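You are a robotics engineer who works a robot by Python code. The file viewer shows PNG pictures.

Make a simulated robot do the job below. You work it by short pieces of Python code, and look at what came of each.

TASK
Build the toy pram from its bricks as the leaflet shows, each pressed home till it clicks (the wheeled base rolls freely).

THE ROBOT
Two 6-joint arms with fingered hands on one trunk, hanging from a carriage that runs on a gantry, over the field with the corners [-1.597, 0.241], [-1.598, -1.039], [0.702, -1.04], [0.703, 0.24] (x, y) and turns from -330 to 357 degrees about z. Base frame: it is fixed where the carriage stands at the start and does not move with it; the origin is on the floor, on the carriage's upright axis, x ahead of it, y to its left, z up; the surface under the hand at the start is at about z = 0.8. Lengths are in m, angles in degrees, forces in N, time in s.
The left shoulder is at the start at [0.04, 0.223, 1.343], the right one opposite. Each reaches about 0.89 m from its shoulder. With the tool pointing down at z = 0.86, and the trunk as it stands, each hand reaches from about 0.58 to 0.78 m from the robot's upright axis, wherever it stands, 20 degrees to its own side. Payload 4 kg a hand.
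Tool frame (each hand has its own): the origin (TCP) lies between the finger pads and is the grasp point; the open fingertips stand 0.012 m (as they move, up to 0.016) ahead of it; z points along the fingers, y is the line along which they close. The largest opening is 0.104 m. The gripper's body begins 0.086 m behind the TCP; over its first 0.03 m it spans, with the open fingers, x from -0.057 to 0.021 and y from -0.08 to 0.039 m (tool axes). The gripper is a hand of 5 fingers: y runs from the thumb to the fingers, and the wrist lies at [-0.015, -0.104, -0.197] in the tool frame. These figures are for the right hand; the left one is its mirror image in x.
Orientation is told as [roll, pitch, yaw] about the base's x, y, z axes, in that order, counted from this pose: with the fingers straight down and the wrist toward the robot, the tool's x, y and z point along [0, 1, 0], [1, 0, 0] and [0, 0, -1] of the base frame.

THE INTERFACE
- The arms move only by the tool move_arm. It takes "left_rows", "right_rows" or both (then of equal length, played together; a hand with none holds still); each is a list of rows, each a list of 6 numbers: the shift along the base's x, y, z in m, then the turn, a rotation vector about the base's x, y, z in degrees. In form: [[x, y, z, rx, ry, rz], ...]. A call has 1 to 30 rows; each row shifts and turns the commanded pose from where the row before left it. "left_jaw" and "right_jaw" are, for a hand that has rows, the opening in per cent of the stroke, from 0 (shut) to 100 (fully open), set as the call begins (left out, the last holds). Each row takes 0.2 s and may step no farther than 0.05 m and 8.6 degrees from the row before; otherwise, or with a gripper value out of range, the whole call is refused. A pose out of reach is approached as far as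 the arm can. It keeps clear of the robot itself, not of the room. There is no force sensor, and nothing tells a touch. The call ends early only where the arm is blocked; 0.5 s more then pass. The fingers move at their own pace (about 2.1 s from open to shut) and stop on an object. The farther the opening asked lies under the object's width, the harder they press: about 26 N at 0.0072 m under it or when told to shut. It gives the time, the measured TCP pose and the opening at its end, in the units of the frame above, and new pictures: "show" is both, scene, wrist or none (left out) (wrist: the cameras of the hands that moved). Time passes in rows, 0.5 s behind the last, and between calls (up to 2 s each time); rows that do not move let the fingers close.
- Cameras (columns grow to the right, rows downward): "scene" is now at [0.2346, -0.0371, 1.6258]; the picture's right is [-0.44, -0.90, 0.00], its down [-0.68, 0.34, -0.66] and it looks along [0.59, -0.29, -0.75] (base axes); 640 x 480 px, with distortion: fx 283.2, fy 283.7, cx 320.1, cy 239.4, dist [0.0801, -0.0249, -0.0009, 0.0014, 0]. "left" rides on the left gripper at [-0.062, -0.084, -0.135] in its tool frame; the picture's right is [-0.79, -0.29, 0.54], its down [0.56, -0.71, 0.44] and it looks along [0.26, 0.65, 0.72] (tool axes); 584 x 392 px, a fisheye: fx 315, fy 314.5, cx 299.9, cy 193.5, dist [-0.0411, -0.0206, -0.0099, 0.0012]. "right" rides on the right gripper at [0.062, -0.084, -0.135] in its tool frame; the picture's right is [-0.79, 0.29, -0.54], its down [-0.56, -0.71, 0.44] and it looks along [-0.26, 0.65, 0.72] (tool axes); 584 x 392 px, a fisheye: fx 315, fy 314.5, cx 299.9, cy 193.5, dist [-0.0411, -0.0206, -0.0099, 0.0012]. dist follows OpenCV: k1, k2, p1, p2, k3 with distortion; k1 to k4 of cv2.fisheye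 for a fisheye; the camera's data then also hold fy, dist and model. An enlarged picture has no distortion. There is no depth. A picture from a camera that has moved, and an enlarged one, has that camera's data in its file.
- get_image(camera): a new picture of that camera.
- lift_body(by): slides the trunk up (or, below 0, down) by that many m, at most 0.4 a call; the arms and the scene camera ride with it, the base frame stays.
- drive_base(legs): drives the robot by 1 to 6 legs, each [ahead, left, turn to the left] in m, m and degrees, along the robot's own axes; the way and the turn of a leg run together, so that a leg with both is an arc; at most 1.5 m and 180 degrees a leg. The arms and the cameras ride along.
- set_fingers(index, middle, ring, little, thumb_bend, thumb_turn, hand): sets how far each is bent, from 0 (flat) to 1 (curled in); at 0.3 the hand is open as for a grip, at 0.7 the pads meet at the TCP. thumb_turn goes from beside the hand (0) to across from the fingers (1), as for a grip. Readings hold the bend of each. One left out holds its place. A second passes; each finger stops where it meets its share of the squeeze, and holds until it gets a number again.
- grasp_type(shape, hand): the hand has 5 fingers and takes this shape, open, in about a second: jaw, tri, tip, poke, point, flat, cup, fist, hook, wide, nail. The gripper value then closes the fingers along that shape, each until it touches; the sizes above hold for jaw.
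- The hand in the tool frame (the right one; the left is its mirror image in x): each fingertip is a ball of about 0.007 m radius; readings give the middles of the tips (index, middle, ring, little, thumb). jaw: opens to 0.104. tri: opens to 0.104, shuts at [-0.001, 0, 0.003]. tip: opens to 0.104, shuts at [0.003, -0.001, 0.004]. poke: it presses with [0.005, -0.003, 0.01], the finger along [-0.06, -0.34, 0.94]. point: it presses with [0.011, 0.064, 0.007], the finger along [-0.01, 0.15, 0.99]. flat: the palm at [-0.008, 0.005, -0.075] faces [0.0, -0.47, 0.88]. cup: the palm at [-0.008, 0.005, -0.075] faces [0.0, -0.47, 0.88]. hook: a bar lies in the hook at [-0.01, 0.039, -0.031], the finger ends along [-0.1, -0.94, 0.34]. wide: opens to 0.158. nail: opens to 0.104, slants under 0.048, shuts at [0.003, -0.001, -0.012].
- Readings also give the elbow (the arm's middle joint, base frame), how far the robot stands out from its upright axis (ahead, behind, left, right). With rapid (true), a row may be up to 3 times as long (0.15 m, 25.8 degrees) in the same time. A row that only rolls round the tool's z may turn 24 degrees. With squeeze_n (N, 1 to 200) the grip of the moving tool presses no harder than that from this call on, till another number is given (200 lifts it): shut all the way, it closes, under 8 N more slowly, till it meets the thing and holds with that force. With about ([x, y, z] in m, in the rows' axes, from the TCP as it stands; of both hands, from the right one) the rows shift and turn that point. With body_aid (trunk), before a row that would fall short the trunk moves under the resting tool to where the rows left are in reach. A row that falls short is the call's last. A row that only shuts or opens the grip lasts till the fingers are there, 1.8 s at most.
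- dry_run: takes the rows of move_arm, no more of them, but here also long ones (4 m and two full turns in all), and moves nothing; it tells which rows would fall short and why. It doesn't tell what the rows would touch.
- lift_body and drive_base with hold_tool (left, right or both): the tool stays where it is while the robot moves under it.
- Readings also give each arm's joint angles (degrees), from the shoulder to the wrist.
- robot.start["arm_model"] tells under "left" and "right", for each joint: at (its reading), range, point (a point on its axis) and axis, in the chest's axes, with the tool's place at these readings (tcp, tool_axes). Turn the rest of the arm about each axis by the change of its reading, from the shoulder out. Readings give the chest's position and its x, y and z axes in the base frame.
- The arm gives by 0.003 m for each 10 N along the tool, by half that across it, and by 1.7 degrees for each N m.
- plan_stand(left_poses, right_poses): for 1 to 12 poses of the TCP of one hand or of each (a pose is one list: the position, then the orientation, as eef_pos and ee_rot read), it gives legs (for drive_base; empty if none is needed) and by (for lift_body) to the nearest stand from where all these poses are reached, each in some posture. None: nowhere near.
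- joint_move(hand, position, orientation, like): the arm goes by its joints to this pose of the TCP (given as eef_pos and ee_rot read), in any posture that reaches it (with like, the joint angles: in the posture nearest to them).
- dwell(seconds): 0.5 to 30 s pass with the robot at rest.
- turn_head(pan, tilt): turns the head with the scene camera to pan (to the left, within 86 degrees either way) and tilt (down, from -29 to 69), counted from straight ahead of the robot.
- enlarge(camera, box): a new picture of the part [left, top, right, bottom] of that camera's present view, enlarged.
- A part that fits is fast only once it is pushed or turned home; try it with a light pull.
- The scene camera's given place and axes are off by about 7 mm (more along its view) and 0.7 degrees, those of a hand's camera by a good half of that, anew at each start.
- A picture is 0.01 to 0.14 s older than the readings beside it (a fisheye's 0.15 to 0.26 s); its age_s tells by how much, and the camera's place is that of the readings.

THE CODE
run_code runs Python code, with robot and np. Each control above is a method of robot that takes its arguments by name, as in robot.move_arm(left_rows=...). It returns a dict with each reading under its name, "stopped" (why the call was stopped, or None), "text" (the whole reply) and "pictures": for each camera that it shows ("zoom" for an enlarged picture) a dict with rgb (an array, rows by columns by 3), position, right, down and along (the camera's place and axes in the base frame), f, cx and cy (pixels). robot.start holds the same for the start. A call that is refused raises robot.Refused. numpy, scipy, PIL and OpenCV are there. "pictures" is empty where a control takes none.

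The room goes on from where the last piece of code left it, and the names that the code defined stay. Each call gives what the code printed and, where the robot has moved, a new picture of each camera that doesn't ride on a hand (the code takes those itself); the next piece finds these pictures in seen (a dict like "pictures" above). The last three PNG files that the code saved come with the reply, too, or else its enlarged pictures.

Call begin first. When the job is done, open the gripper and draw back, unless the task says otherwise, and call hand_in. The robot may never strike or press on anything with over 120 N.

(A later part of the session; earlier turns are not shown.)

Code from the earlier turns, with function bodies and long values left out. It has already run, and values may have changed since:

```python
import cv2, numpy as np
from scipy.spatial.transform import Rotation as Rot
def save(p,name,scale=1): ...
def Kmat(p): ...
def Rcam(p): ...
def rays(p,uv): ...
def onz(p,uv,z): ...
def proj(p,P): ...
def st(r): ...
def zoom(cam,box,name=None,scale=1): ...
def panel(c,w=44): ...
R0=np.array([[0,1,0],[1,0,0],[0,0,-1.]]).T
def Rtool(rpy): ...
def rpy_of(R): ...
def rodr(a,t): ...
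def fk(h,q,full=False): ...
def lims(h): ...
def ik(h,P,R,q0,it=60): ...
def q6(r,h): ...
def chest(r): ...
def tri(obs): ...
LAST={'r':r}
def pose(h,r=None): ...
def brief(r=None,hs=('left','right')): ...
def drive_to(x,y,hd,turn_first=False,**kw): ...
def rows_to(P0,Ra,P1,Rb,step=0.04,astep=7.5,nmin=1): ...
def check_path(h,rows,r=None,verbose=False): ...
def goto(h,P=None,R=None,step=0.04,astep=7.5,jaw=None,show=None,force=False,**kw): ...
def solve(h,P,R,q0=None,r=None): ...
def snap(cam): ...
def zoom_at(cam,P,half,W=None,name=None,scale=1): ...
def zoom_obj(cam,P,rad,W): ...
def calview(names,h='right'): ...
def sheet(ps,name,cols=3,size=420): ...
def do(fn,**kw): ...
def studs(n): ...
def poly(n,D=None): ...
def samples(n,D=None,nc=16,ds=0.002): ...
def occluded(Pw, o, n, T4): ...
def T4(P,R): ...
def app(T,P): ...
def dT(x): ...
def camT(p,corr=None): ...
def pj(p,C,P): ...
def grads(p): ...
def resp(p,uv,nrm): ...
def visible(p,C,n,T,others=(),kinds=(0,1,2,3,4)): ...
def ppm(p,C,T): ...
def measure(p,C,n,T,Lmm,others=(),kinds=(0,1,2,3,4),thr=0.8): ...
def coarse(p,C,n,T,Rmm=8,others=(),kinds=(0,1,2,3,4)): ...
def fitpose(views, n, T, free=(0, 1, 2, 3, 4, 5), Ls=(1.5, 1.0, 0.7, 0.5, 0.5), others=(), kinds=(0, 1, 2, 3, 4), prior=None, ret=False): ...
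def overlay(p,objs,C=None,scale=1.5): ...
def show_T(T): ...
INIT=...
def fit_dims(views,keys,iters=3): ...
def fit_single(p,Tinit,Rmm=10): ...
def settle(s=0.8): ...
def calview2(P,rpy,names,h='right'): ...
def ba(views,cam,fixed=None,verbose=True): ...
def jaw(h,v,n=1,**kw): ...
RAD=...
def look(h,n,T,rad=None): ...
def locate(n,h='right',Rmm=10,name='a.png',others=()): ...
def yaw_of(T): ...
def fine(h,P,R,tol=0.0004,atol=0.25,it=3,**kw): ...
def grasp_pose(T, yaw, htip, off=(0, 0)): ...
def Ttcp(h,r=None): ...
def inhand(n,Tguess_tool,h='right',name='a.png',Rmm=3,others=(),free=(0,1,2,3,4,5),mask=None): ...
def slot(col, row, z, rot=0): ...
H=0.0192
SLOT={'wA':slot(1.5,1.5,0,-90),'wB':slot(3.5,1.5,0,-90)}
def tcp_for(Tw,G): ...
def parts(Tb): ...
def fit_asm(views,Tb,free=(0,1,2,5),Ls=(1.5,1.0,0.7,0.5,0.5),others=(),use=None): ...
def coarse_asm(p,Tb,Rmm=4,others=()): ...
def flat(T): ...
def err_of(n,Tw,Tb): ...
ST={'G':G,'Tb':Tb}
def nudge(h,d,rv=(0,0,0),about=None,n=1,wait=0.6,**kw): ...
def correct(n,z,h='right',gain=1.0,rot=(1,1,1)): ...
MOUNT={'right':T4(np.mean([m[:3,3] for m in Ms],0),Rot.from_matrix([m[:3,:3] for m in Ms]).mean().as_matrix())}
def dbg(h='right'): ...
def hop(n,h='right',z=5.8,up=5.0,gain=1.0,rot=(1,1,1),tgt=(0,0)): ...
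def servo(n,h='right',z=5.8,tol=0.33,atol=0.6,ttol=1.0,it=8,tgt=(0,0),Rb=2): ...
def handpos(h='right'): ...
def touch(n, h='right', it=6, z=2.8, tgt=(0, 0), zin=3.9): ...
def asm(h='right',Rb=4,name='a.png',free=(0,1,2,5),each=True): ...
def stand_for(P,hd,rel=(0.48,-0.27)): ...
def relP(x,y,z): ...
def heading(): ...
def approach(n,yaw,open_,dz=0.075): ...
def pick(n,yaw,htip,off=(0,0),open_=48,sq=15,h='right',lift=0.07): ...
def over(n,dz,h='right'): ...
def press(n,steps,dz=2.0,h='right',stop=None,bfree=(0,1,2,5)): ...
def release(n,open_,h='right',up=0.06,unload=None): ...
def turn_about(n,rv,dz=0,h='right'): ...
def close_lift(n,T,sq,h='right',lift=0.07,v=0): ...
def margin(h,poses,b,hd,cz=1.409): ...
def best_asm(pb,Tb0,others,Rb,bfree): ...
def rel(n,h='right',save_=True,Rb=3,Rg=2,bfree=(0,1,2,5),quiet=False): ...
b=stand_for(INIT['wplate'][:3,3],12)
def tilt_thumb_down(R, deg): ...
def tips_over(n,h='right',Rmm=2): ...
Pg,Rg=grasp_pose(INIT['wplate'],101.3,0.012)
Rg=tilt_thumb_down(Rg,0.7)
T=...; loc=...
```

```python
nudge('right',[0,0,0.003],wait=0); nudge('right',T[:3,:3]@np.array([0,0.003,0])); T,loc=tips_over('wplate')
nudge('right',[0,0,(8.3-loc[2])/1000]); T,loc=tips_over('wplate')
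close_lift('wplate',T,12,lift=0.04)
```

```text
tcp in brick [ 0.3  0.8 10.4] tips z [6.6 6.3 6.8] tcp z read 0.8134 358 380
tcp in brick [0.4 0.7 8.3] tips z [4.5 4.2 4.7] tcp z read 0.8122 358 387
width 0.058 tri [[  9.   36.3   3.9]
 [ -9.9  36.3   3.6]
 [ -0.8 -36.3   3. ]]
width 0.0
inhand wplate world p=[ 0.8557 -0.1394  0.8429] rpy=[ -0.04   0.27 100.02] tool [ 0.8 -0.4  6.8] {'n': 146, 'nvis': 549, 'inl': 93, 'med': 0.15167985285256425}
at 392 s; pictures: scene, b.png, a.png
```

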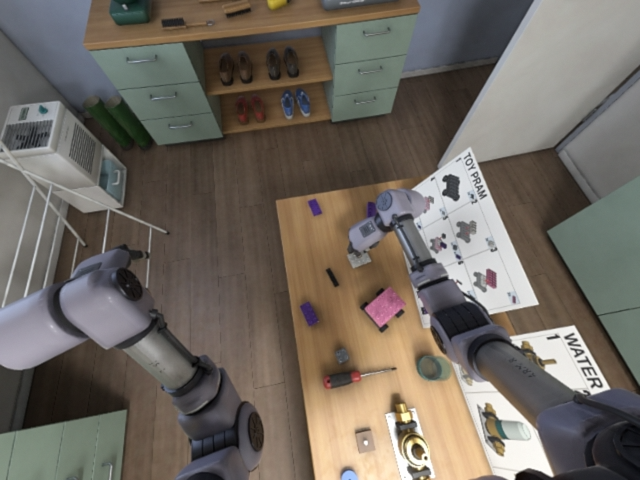

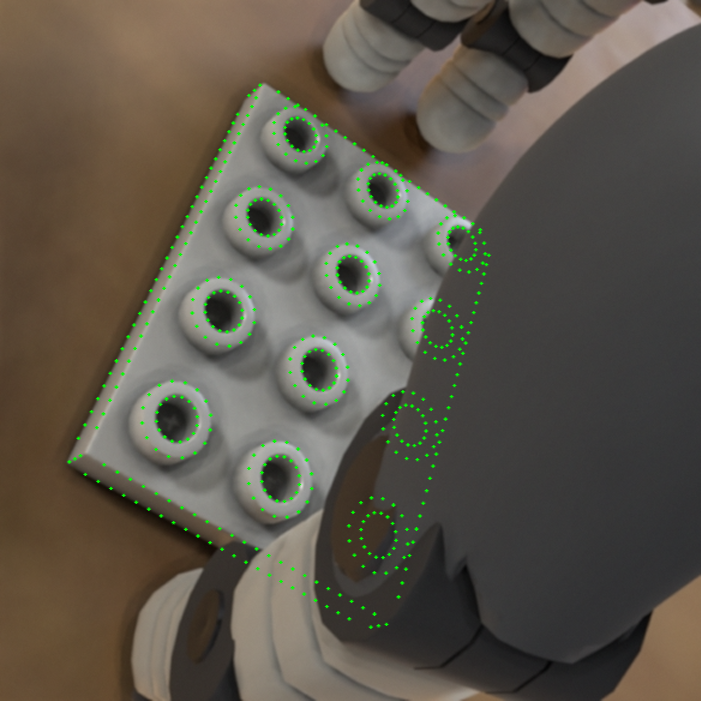

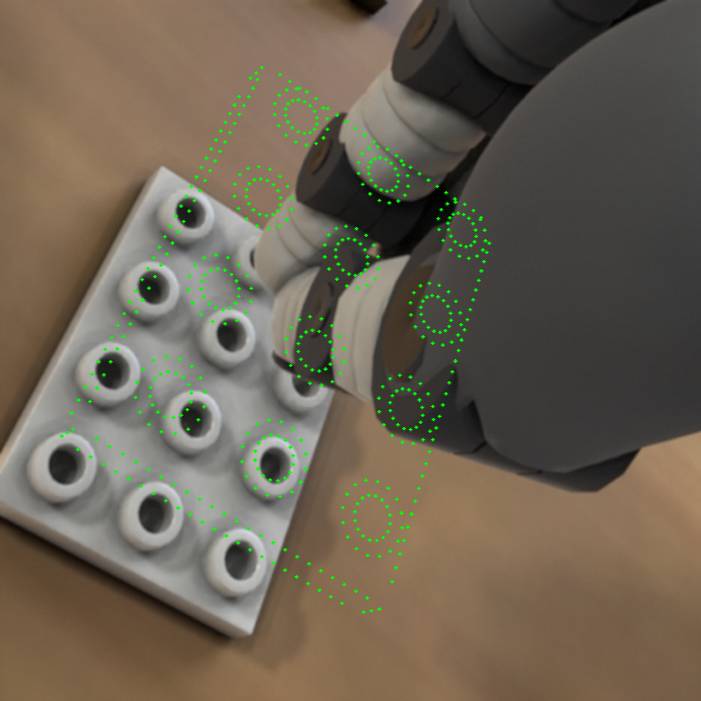

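```python
goto('right',pose('right')[0]+[0,0,0.02],[0,0,11.3],jaw=60)
do('grasp_type',shape='nail',hand='right')
for v in (58,54,52,50,46):
    r=jaw('right',v,1); r=settle(0.6); print(v,r['right_grip_width'],np.array(r['right_fingertips'])[[0,4]].ravel()*1000)
T=approach('wplate',11.3,52,dz=0.05); r=LAST['r']; print(r['right_grip_width'],np.array(r['right_fingertips'])[[0,4]].ravel()*1000)
zoom('right',[180,140,380,340],'b.png',1.3);
```

```text
58 0.0606 [  8.8  35.7  -3.1   0.2 -37.8  -5.3]
54 0.0559 [  8.8  33.9  -6.8   0.  -35.4  -7.4]
52 0.0542 [  9.3  33.2  -8.5   0.  -34.7  -8.7]
50 0.0522 [  8.9  31.7  -9.3  -0.1 -34.1  -9.6]
46 0.0484 [  9.3  29.2 -12.    1.1 -32.9 -13.1]
wplate p=[ 0.8588 -0.1386  0.8034] rpy=[  0.     0.   101.22] {'n': 486, 'nvis': 555, 'inl': 453, 'med': 0.04634487580200191}
0.0539 [  8.6  33.2  -7.8   1.  -34.7  -8.9]
at 405 s; pictures: scene, a.png, b.png
```

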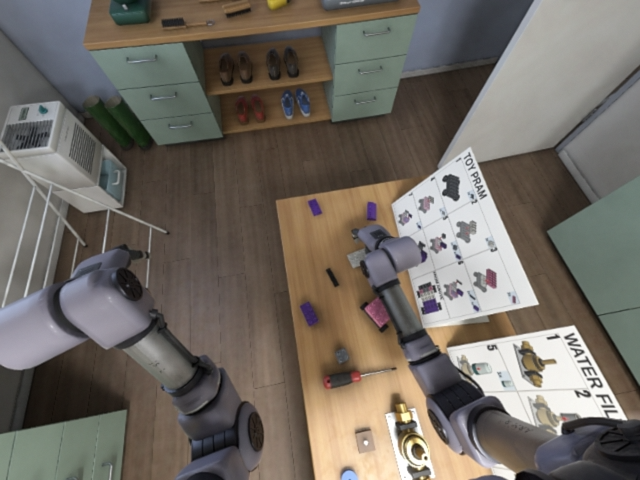

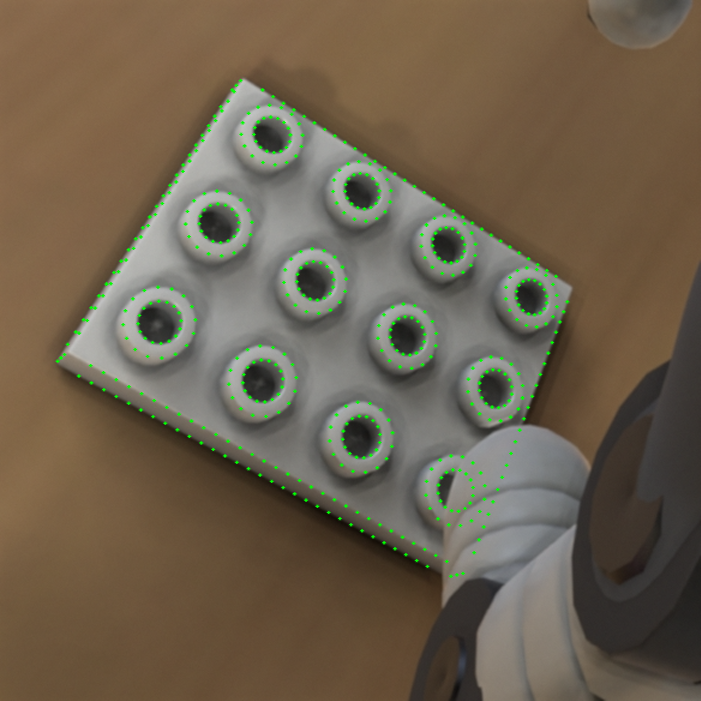

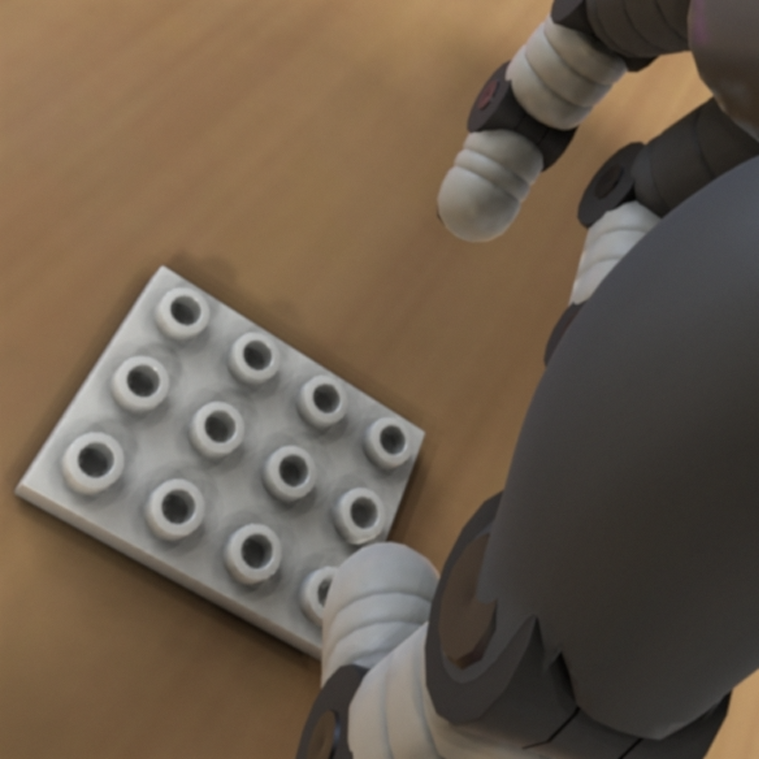

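```python
rr=np.array([-0.79,-0.29,0.54]);dd=np.array([0.56,-0.71,0.44]);aa=np.array([0.26,0.65,0.72])
MOUNT['left']=T4([-0.062,-0.084,-0.135],Rot.from_matrix(np.array([rr,dd,aa]).T).as_matrix())
HANDPTS=np.array([[x,y,z] for x in(-0.024,0.061) for y in(-0.068,0.074) for z in(-0.129,0.011)]+[[-0.075,-0.1,-0.135],[0.015,-0.104,-0.197]])
def observer(X,Os,h='left',r=None,dirs=((0.35,0,1),(0.35,-0.3,1),(0.5,0.2,1),(0.1,-0.3,1)),top=4):
    r=r or LAST['r']; c,Rc=chest(r); lo,hi=lims(h); res=[]
    for O in Os:
        O=np.array(O,float); w=np.array(X)-O; w/=np.linalg.norm(w)
        for dc in dirs:
            dc=np.array(dc,float); dc/=np.linalg.norm(dc); Rb=Rot.align_vectors([w],[dc])[0]
            for roll in range(0,360,20):
                Rcam_=(Rot.from_rotvec(w*np.radians(roll))*Rb).as_matrix(); Tt=T4(O,Rcam_)@np.linalg.inv(MOUNT[h])
                hp=app(Tt,HANDPTS); over_=hp[:,1]<0.14
                if over_.any() and hp[over_,2].min()<0.85: continue
                wr=Rc.T@(app(Tt,[0.015,-0.104,-0.197])-c)
                if wr[1]<0.08: continue
                q,e=ik(h,Rc.T@(Tt[:3,3]-c),Rc.T@Tt[:3,:3],np.array([20,0,90,0,-60,0.]),40)
                if e>1e-3: continue
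                m=min((q-lo).min(),(hi-q).min(),q[2]-30,abs(q[4])-12)
                res.append((m-0.03*abs(q[3])-0.03*abs(q[5]),O,Tt,q,roll,dc))
    res.sort(key=lambda a:-a[0])
    for a in res[:top]: print(round(a[0],1),a[1],'tcp',a[2][:3,3],rpy_of(a[2][:3,:3]).round(0),a[3].round(0),a[5].round(2))
    return res
X=np.array([0.859,-0.139,0.81])
res=observer(X,[(0.80,0.20,0.87),(0.78,0.22,0.90),(0.75,0.2,0.87)])
brief()
```

```text
9.0 [0.78 0.22 0.9 ] tcp [0.8995 0.0985 0.8901] [  44.  -28. -100.] [  27.   -8.   53.   72.  -71. -134.] [ 0.32 -0.27  0.91]
8.4 [0.78 0.22 0.9 ] tcp [0.8192 0.058  0.9365] [  66.  -25. -139.] [  28.   -7.   52.   79.  -99. -157.] [0.44 0.18 0.88]
8.0 [0.78 0.22 0.9 ] tcp [0.8538 0.0667 0.9129] [  56.  -24. -124.] [  27.   -8.   54.   74.  -87. -148.] [0.33 0.   0.94]
7.8 [0.78 0.22 0.9 ] tcp [0.8874 0.0887 0.9188] [  62.  -18. -112.] [  20.   -9.   65.   73.  -74. -150.] [ 0.32 -0.27  0.91]
left [0.7701, 0.3451, 1.1311] [0.0, 0.1, 11.8] w 0.1037 q [20.3, -11.8, 0.0, 123.6, -11.8, -106.3, -6.8] el [0.4848, 0.2063, 1.1018]
right [0.8604, -0.1496, 0.852] [-0.1, 0.0, 11.4] w 0.0539 q [-0.9, 0.6, 0.0, 94.0, 0.1, -56.1, 0.5] el [0.444, -0.1904, 1.0686]
base [0.3367, 0.0193, 11.9] chest [0.3369, 0.0191, 1.4095] t 405.4
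at 405 s; pictures: none, as the robot has not moved
```

```python
def jmove(h,P,R,q0):
    if np.ndim(R)==1: R=Rtool(R)
    q,e,pts=solve(h,P,R,q0)
    if e>1e-3: raise RuntimeError(f'no ik {e} {q}')
    return do('joint_move',hand=h,position=[float(x) for x in P],orientation=[float(x) for x in rpy_of(R)],like=[float(x) for x in [q[0],q[1],0,q[2],q[3],q[4],q[5]]])
Tl=res[2][2]
jaw('left',10,1)
jmove('left',Tl[:3,3]+[-0.02,0.12,0.08],Tl[:3,:3],res[2][3]); brief(hs=['left'])
goto('left',Tl[:3,3],Tl[:3,:3],step=0.025); settle(); brief(hs=['left'])
W=snap('left'); save(W,'a.png',1.3)
p=zoom_obj('left',[0.86,-0.145,0.835],0.06,W); save(p,'b.png',1.5)
```

```text
left [0.8341, 0.1871, 0.9924] [56.2, -24.1, -123.7] w 0.0082 q [22.0, 5.4, 0.0, 77.3, 86.7, -95.8, -131.8] el [0.4781, 0.3104, 1.1019]
base [0.3367, 0.0193, 11.9] chest [0.3369, 0.0191, 1.4095] t 410.8
left [0.8521, 0.0667, 0.9142] [56.2, -24.2, -124.1] w 0.0082 q [26.8, -8.4, 0.0, 54.3, 73.8, -87.5, -148.5] el [0.5168, 0.2349, 1.1195]
base [0.3367, 0.0193, 11.9] chest [0.3369, 0.0191, 1.4095] t 413.3
at 413 s; pictures: scene, a.png, b.png
```

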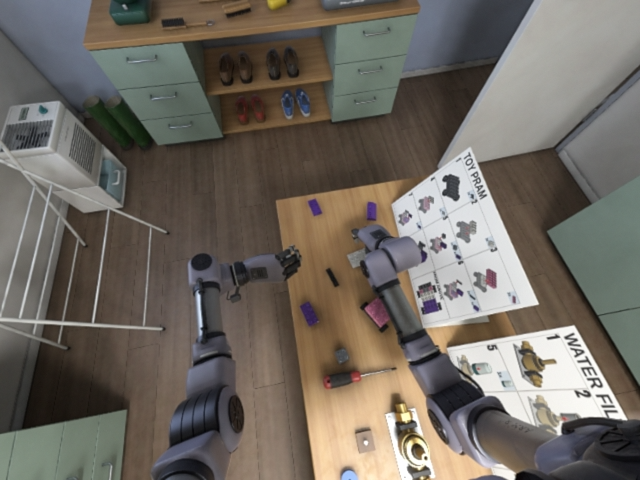

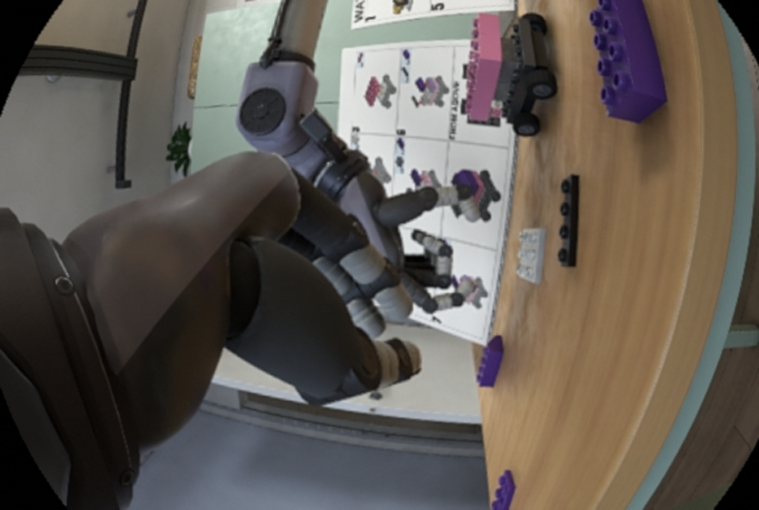

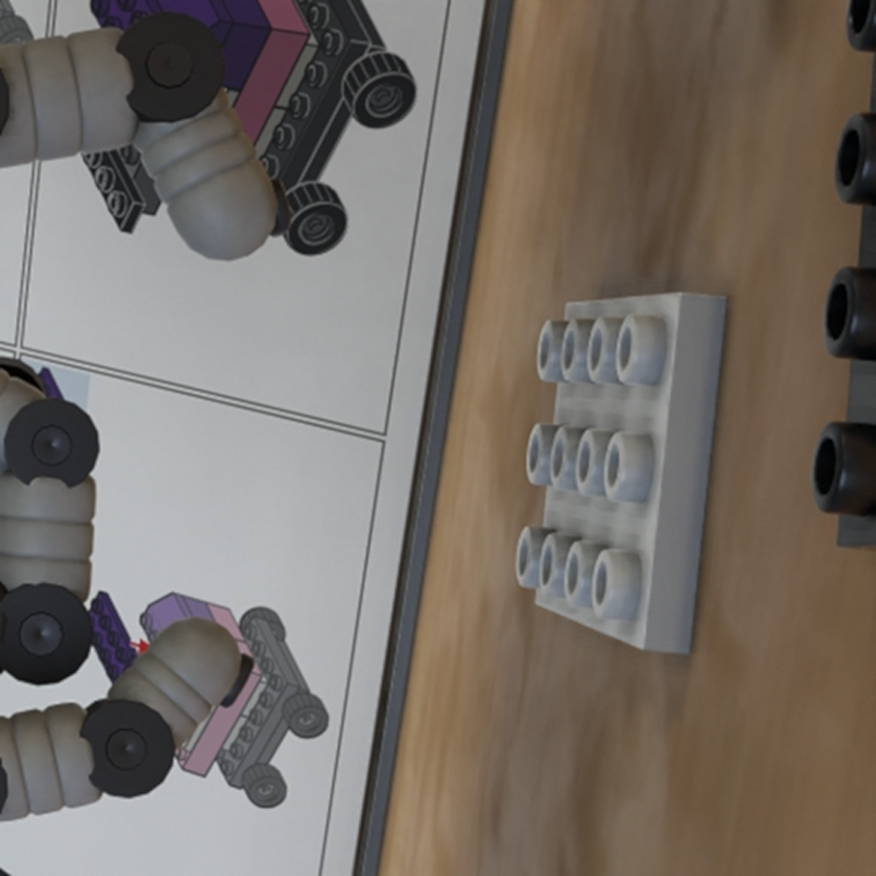

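```python
def upright(p,X,half=0.05,size=(900,600)):
    C=camT(p); o=C[:3,3]; w=np.array(X)-o; d=np.linalg.norm(w); w/=d
    rt=np.cross(w,[0,0,1.]); rt/=np.linalg.norm(rt); dn=np.cross(w,rt)
    f=size[0]/2/half*d; Kv=np.array([[f,0,size[0]/2],[0,f,size[1]/2],[0,0,1]]); Kp=np.array([[p['f'],0,p['cx']],[0,p['f'],p['cy']],[0,0,1]])
    Hm=Kp@C[:3,:3].T@np.array([rt,dn,w]).T@np.linalg.inv(Kv)
    return cv2.warpPerspective(np.asarray(p['rgb'],np.uint8),Hm,size,flags=cv2.INTER_CUBIC|cv2.WARP_INVERSE_MAP)
def side(X,half=0.05,name='c.png',cam='left',gamma=0.8):
    p=zoom_obj(cam,X,half*1.05,snap(cam)); im=upright(p,X,half)
    im=(255*(im/255.)**gamma).astype(np.uint8)
    if name: save(im,name)
    return p,im
def nail_pose(T,yaw,tipz,h='right',off=(0,0),ft=None):
    ft=np.array(LAST['r'][h+'_fingertips'])[[0,4]] if ft is None else ft
    R=Rtool([0,0,yaw]); c=app(T,[off[0],off[1],tipz]); return c-R@ft.mean(0),R
def tips2(n,h='right',Rmm=2):
    T,loc=tips_over(n,h,Rmm); Tt=camT(LASTP['p'])@np.linalg.inv(MOUNT[h]) if False else None
    return T,loc
jaw('right',54,1); settle(0.5)
Pg,Rg=nail_pose(INIT['wplate'],11.2,0.012)
goto('right',Pg+[0,0,0.01],Rg); goto('right',Pg,Rg,step=0.004); settle(0.5)
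T,loc=tips_over('wplate'); print(np.array(LAST['r']['right_fingertips'])[[0,4]].ravel()*1000)
side([0.859,-0.139,0.815]);
```

```text
tcp in brick [-3.9 -0.4  4. ] tips z [10.3 50.9 12. ] tcp z read 0.8079 346 372
[  8.7  34.3  -6.3   0.6 -36.   -8. ]
at 416 s; pictures: scene, b.png, c.png
```

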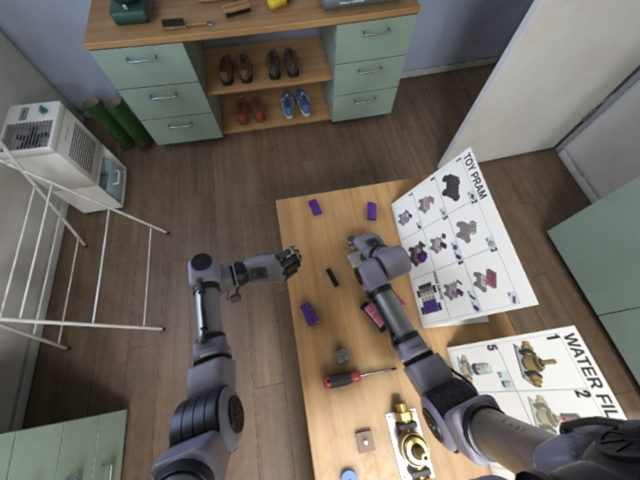

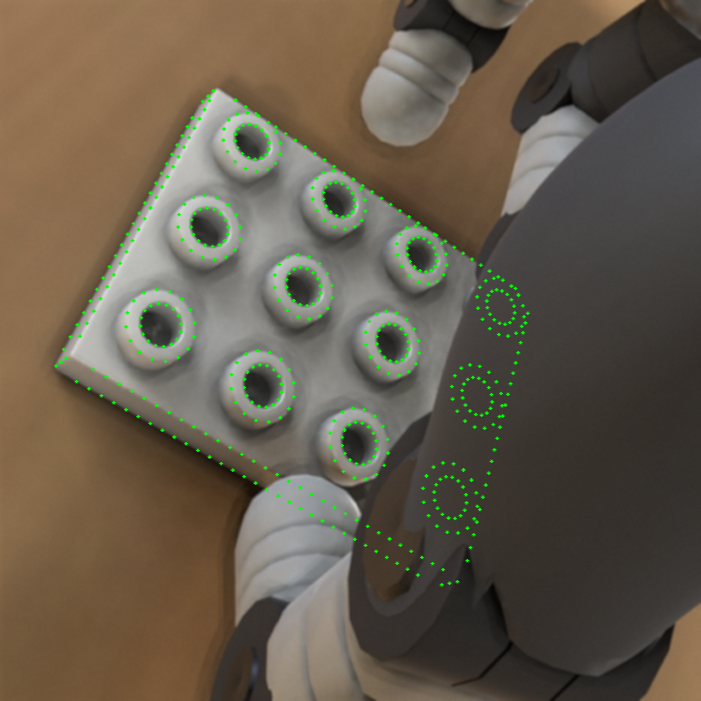

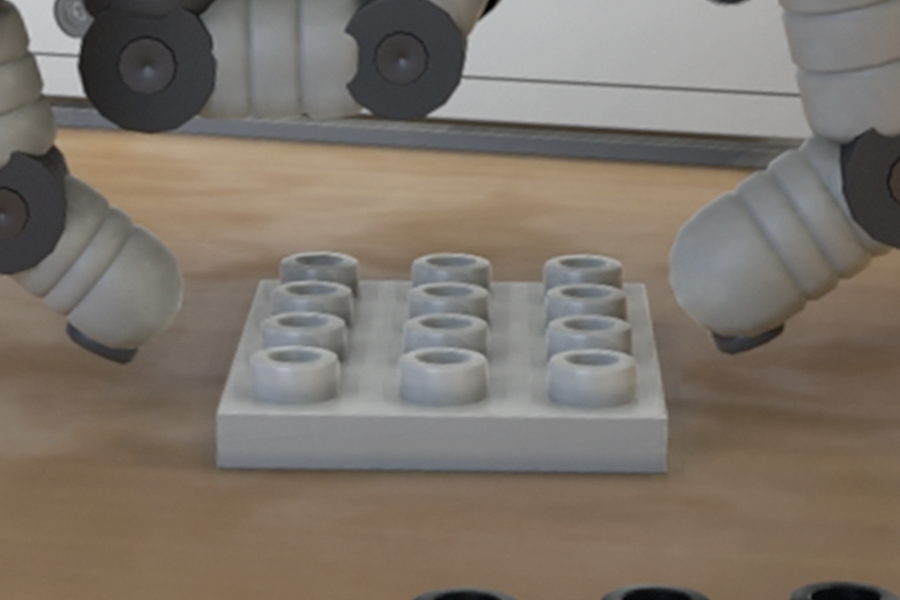

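```python
nudge('right',-Rg[:,1]*0.0012+[0,0,-0.002]); T,loc=tips_over('wplate')
for i in range(5):
    nudge('right',[0,0,-0.0015]); prev=loc; T,loc=tips_over('wplate')
    if prev[2]-loc[2]<0.8: break
p,im1=side([0.859,-0.139,0.815],name=None)
r=jaw('right',0,1,squeeze_n=5); r=settle(1.0); print(r['right_grip_width'],np.array(r['right_fingertips'])[[0,4]].ravel()*1000)
p,im2=side([0.859,-0.139,0.815],name=None)
save(np.vstack([im1,im2]),'c.png')
```

```text
tcp in brick [-4.4  1.3  2.7] tips z [ 8.9 49.6 10.7] tcp z read 0.8054 348 376
tcp in brick [-3.5  0.8  0.7] tips z [ 7.  47.6  8.7] tcp z read 0.8032 345 372
tcp in brick [-4.5  1.2 -0.4] tips z [ 5.9 46.6  7.6] tcp z read 0.8032 347 377
tcp in brick [-4.4  1.  -1.8] tips z [ 3.9 45.1  6.1] tcp z read 0.8007 350 375
tcp in brick [-4.4 -0.  -1.9] tips z [ 3.8 45.   6. ] tcp z read 0.8019 338 373
0.0414 [  7.9  27.3 -10.8  -0.3 -28.8 -12.4]
at 424 s; pictures: scene, b.png, c.png
```

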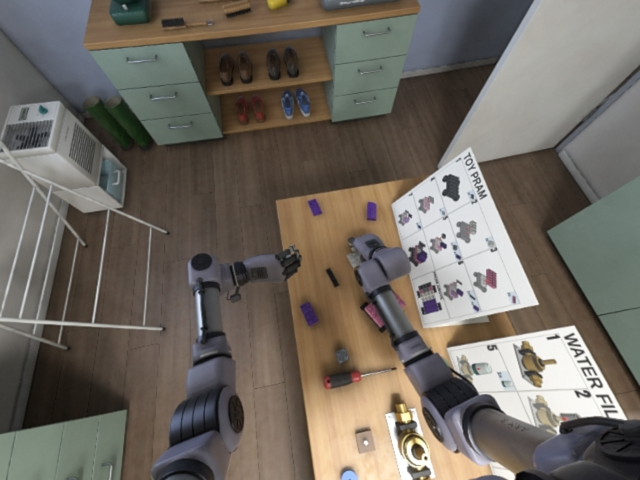

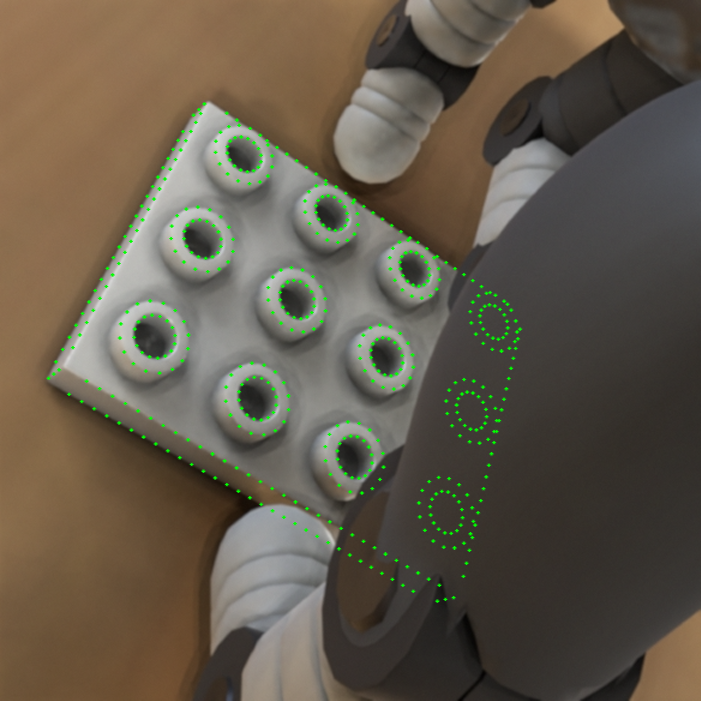

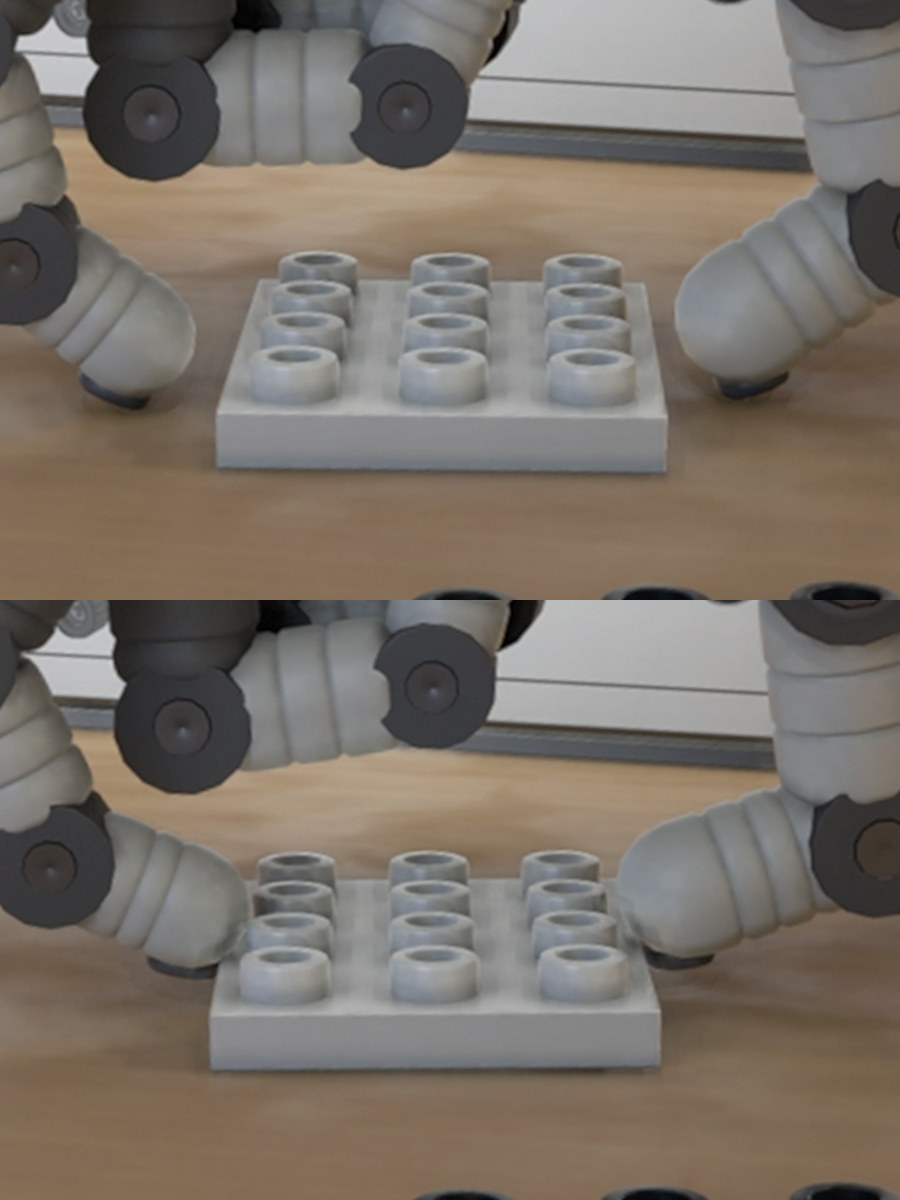

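```python
r=jaw('right',47,1); r=jaw('right',47,2); r=settle(0.5); print(r['right_grip_width'],np.array(r['right_fingertips'])[[0,4]].ravel()*1000)
INIT['wplate'],loc=tips_over('wplate')
for i in range(4):
    nudge('right',[0,0,-0.0015]); prev=loc; T,loc=tips_over('wplate')
    if prev[2]-loc[2]<0.7: break
p,im1=side([0.859,-0.139,0.815],name=None)
r=jaw('right',0,1,squeeze_n=5); r=settle(1.0); print(r['right_grip_width'],np.array(r['right_fingertips'])[[0,4]].ravel()*1000)
p,im2=side([0.859,-0.139,0.815],name=None)
save(np.vstack([im1,im2]),'c.png')
```

```text
0.0485 [  8.3  31.6 -11.   -0.9 -31.9 -12.6]
tcp in brick [-3.8  2.5 -3.9] tips z [ 7.1 43.4  8.6] tcp z read 0.7991 335 366
tcp in brick [-3.8  2.6 -5.8] tips z [ 5.1 41.5  6.8] tcp z read 0.7965 332 363
tcp in brick [-3.8  2.4 -6.9] tips z [ 4.1 40.5  5.8] tcp z read 0.7968 333 372
tcp in brick [-3.8  1.3 -7.2] tips z [ 4.5 40.1  5.4] tcp z read 0.7952 331 366
0.0415 [  7.5  26.8 -12.1  -0.3 -29.7 -13.5]
at 431 s; pictures: scene, b.png, c.png
```

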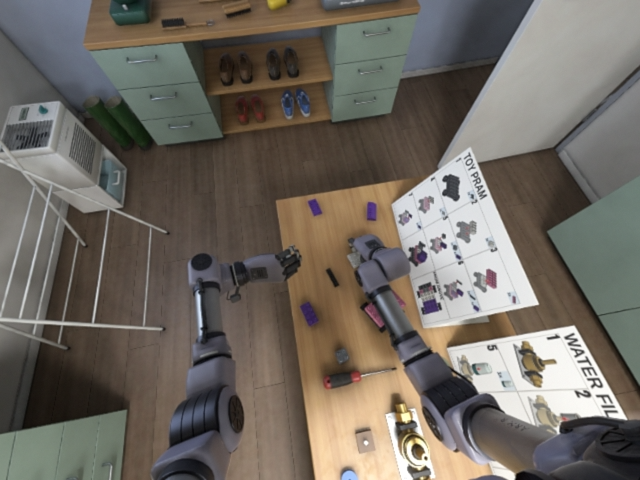

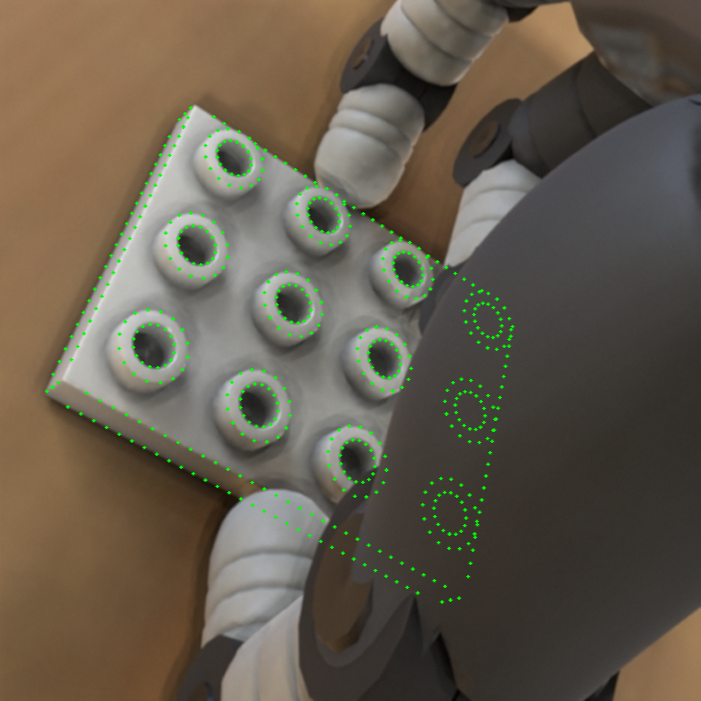

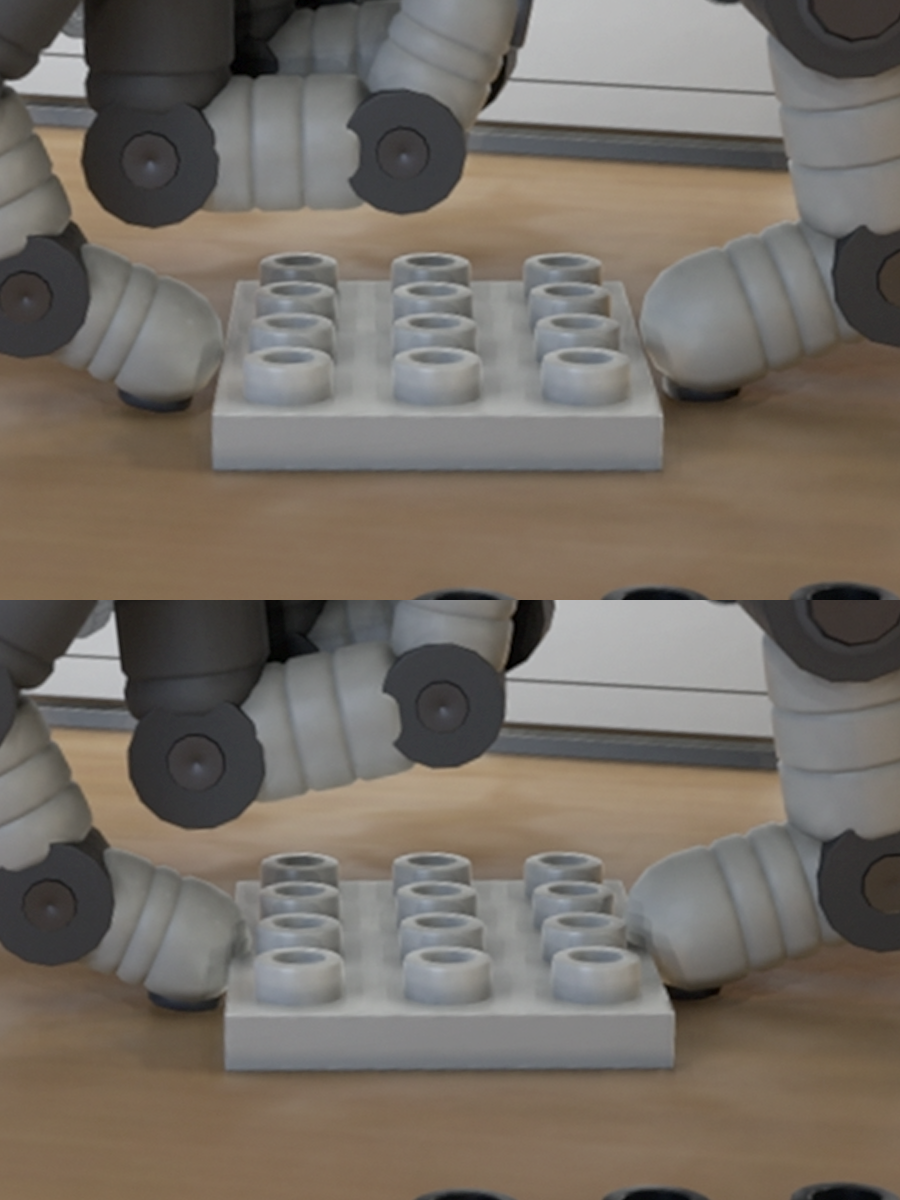

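```python
ST['G']=np.linalg.inv(Ttcp('right'))@T
nudge('right',[0,0,0.012],n=2); r=settle(1.0); print(r['right_grip_width'],np.array(r['right_fingertips'])[[0,4]].ravel()*1000)
p,im1=side([0.859,-0.139,0.82],name=None)
r=settle(5); print(r['right_grip_width'],np.array(r['right_fingertips'])[[0,4]].ravel()*1000)
p,im2=side([0.859,-0.139,0.82],name=None)
save(np.vstack([im1,im2]),'c.png')
```

```text
0.0394 [  8.1  26.1 -11.    0.5 -28.4 -13.1]
0.0398 [  7.6  26.  -12.2   0.4 -29.5 -13.6]
at 439 s; pictures: scene, c.png
```

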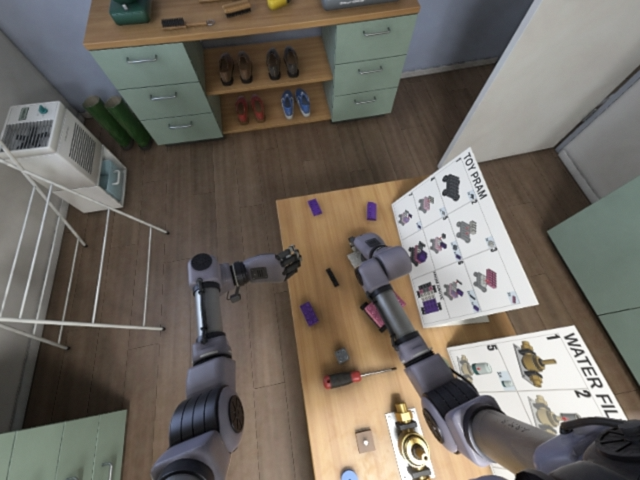

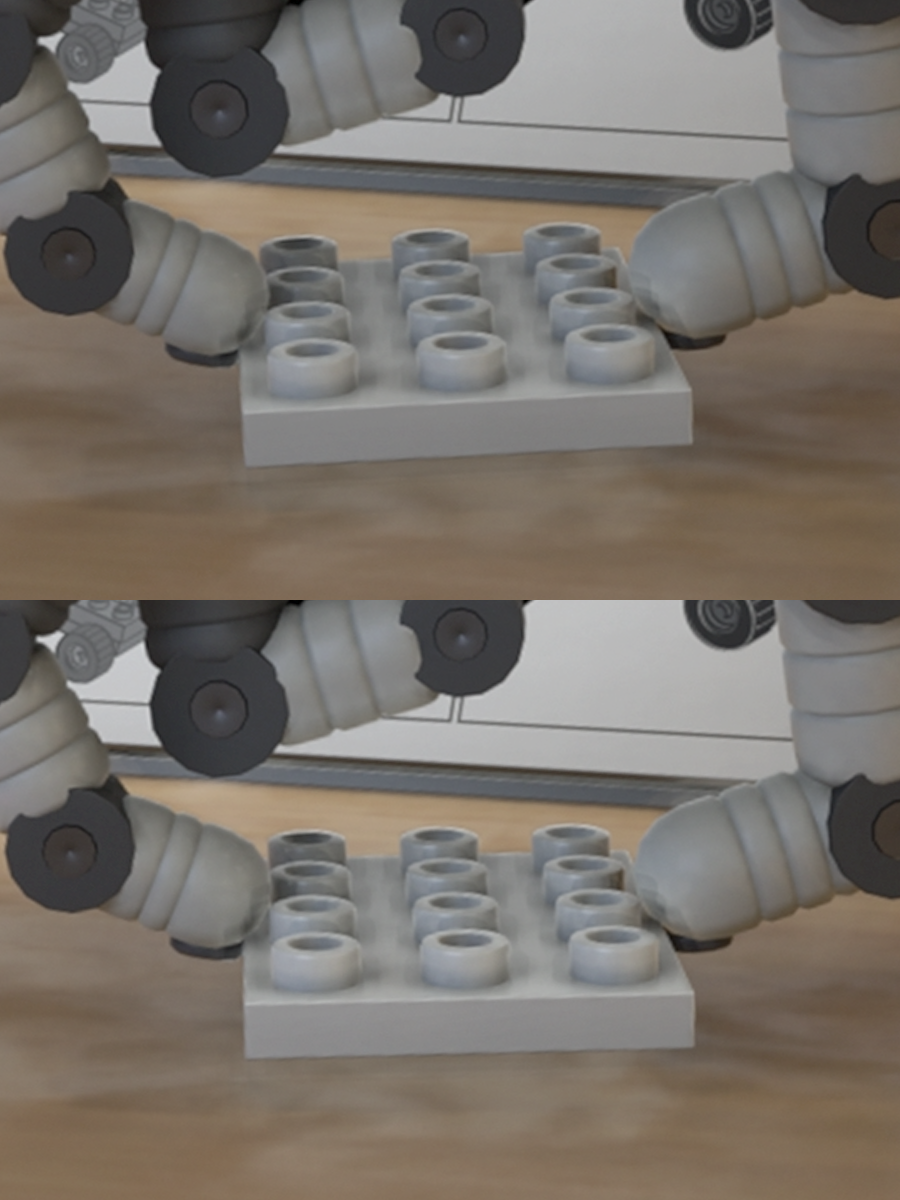

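```python
G,p=inhand('wplate',ST['G'],Rmm=5); ST['G']=G; ST['Gc']=np.linalg.inv(camT(p))@p['T']
nudge('right',[0,0,0.012],n=2)
SLOT['wplate']=slot(2,1.5,2*H,0)
for rot in (90,-90):
    S_=slot(2,1.5,2*H,rot); P,R=tcp_for(ST['Tb']@S_,MOUNT['right']@ST['Gc']); print(rot,P,rpy_of(R))
print(margin('right',[pose('right')],(0.30,0.2),-3))
print(margin('right',[pose('right')],(0.32,0.22),0))
```

```text
inhand wplate world p=[ 0.8602 -0.139   0.8087] rpy=[ -3.67   1.47 105.11] tool [ 4.9  3.  -1.3] {'n': 273, 'nvis': 555, 'inl': 159, 'med': 0.16072445711358374}
90 [ 0.6929 -0.17    0.8716] [  1.0757   3.8121 114.0671]
-90 [ 0.6842 -0.17    0.8716] [  1.0757   3.8121 -65.9329]
(np.float64(27.972685728657254), [array([ 20.,   8.,  63.,  21., -48., -24.])])
(np.float64(33.48593254923009), [array([ 13.,  14.,  70.,  26., -48., -21.])])
at 440 s; pictures: scene, a.png
```

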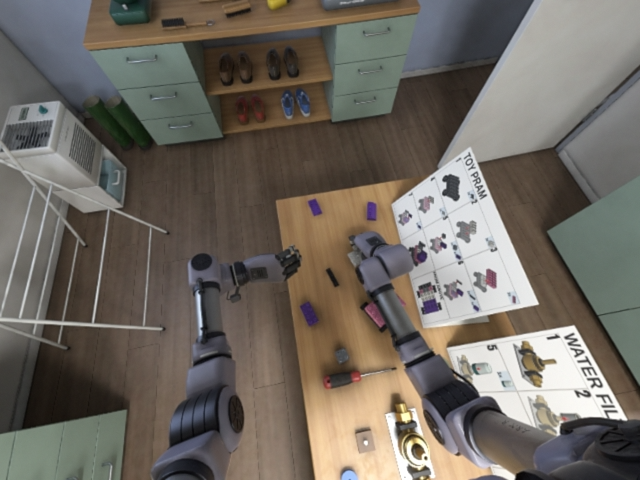

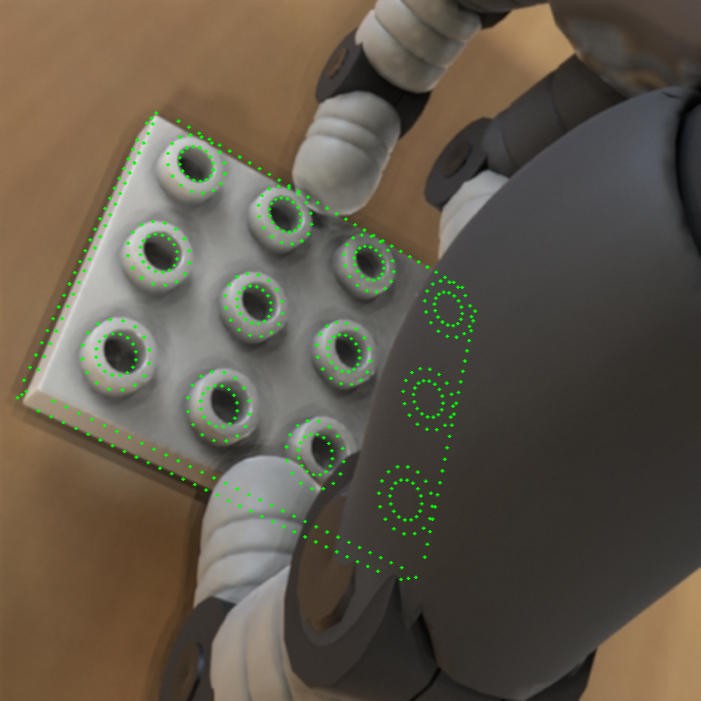

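```python
def robust_fit(p,n,T0,others=(),Rmm=3,yaws=(0,-3,3,-6,6),good=0.8):
    best=None; C=camT(p)
    for y in yaws:
        T=T0@T4([0,0,0],y); T=coarse(p,C,n,T,Rmm,others)
        T,_=fitpose([p],n,T,free=(0,1,2,5),Ls=(2,1.5,1),others=others); T=coarse(p,C,n,T,1.6,others)
        T,i=fitpose([p],n,T,Ls=(1.5,1.2,1,0.7,0.5,0.5),others=others)
        if best is None or i['inl']>best[1]['inl']: best=(T,i)
        if i['inl']>good*i['n']: break
    return best
def refit(n,h='right',name='a.png',Rmm=3):
    W=snap(h); W['cam']=h; T=camT(W)@ST['Gc']; p=zoom_obj(h,app(T,[0,0,0.005]),RAD[n]*1.1,W)
    T,i=robust_fit(p,n,camT(p)@ST['Gc'],Rmm=Rmm); ST['Gc']=np.linalg.inv(camT(p))@T; Gt=MOUNT[h]@ST['Gc']
    print('world',show_T(T),'in hand',(Gt[:3,3]*1000).round(1),Rot.from_matrix(R0@Gt[:3,:3]).as_euler('xyz',degrees=True).round(1),i,LAST['r'][h+'_grip_width'])
    if name: save(overlay(p,[(n,T)],scale=1.2),name)
refit('wplate')
drive_to(0.30,0.215,-5,hold_tool='right'); settle(); brief()
refit('wplate',name='b.png')
```

```text
world p=[ 0.8588 -0.1381  0.8217] rpy=[  1.99   1.77 105.97] in hand [ 4.1  0.6 -3.8] [ 1.9  1.7 95. ] {'n': 360, 'nvis': 547, 'inl': 318, 'med': 0.06634751279869008} 0.0394
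left [0.807, 0.1117, 0.9136] [56.3, -24.2, -141.1] w 0.0082 q [26.8, -8.4, 0.0, 54.2, 73.8, -87.5, -148.5] el [0.5356, 0.3701, 1.1187]
right [0.8602, -0.1441, 0.8183] [0.1, 0.2, 10.8] w 0.0392 q [22.9, 7.6, 0.0, 58.8, 23.2, -48.0, -27.1] el [0.4756, -0.0682, 1.1092]
base [0.3009, 0.2204, -5.3] chest [0.2993, 0.2179, 1.4088] t 448.0
world p=[ 0.8599 -0.1395  0.8202] rpy=[  2.06   1.76 107.36] in hand [ 3.6  0.8 -3.6] [ 1.9  1.9 96.5] {'n': 362, 'nvis': 549, 'inl': 331, 'med': 0.054497714026638555} 0.0392
at 448 s; pictures: scene, a.png, b.png
```

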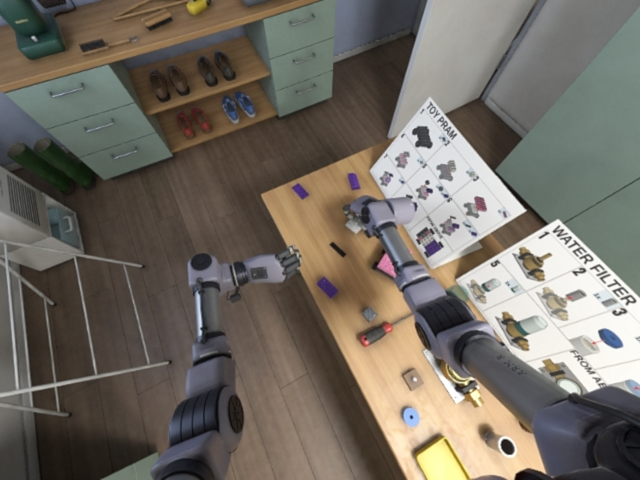

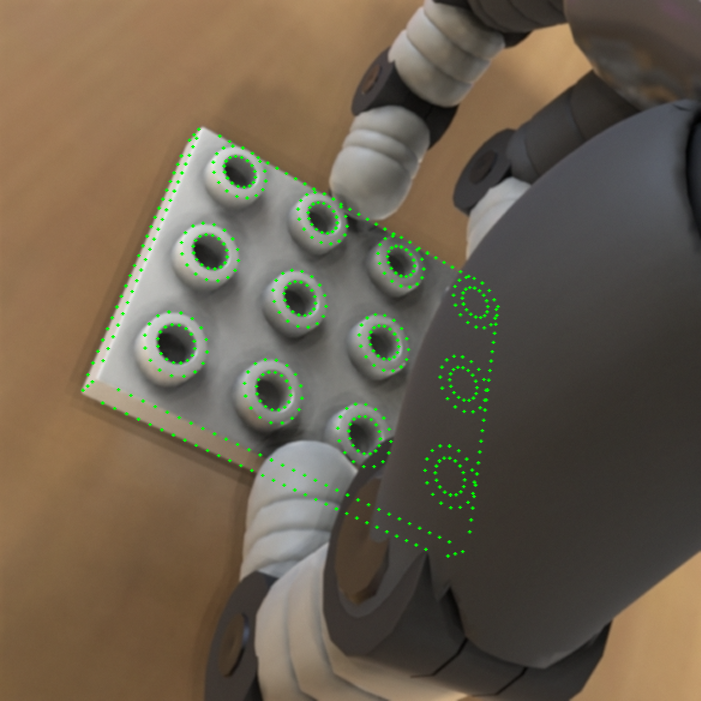

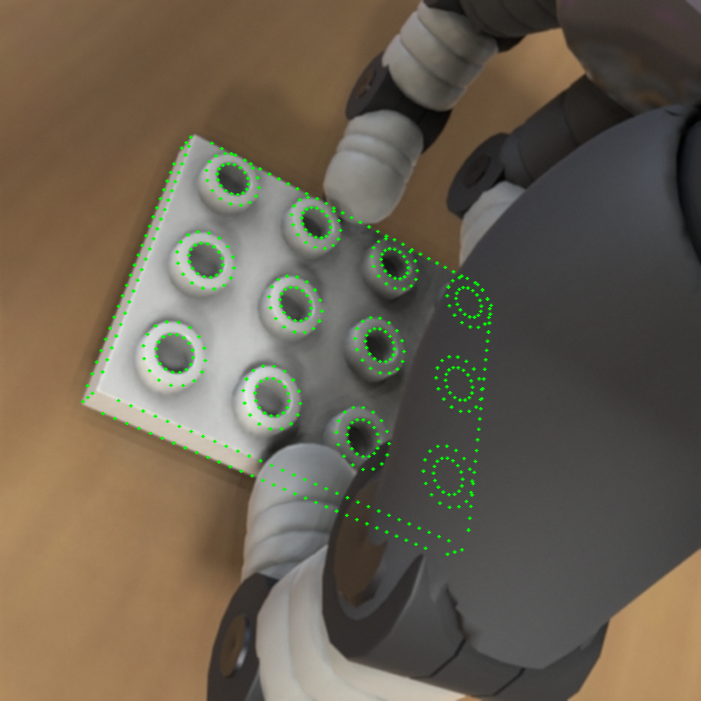

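```python
SLOT['wplate']=slot(2,1.5,2*H,-90)
goto('right',pose('right')[0]+[-0.03,-0.005,0.078],step=0.02)
over('wplate',0.022); refit('wplate',name=None); rel('wplate',Rb=6,Rg=0)
side(app(ST['Tb'],[0,0,0.04]),0.07);
```

```text
world p=[ 0.6879 -0.1686  0.8957] rpy=[-0.12  2.43 27.17] in hand [ 3.8  0.9 -3.1] [ 1.9  4.3 95.5] {'n': 360, 'nvis': 548, 'inl': 328, 'med': 0.07225948280246247} 0.0394
err uvz=[ 2.98 -0.76 21.8 ] rot=[ 2.5   0.19 -0.98] | in hand [ 3.8  1.  -3.1] | base [ 0.6849 -0.1645  0.8291] [  0.     0.   118.14] | tcp [ 0.6827 -0.1716  0.8924] | 336/364 316/439
at 453 s; pictures: scene, a.png, c.png
```

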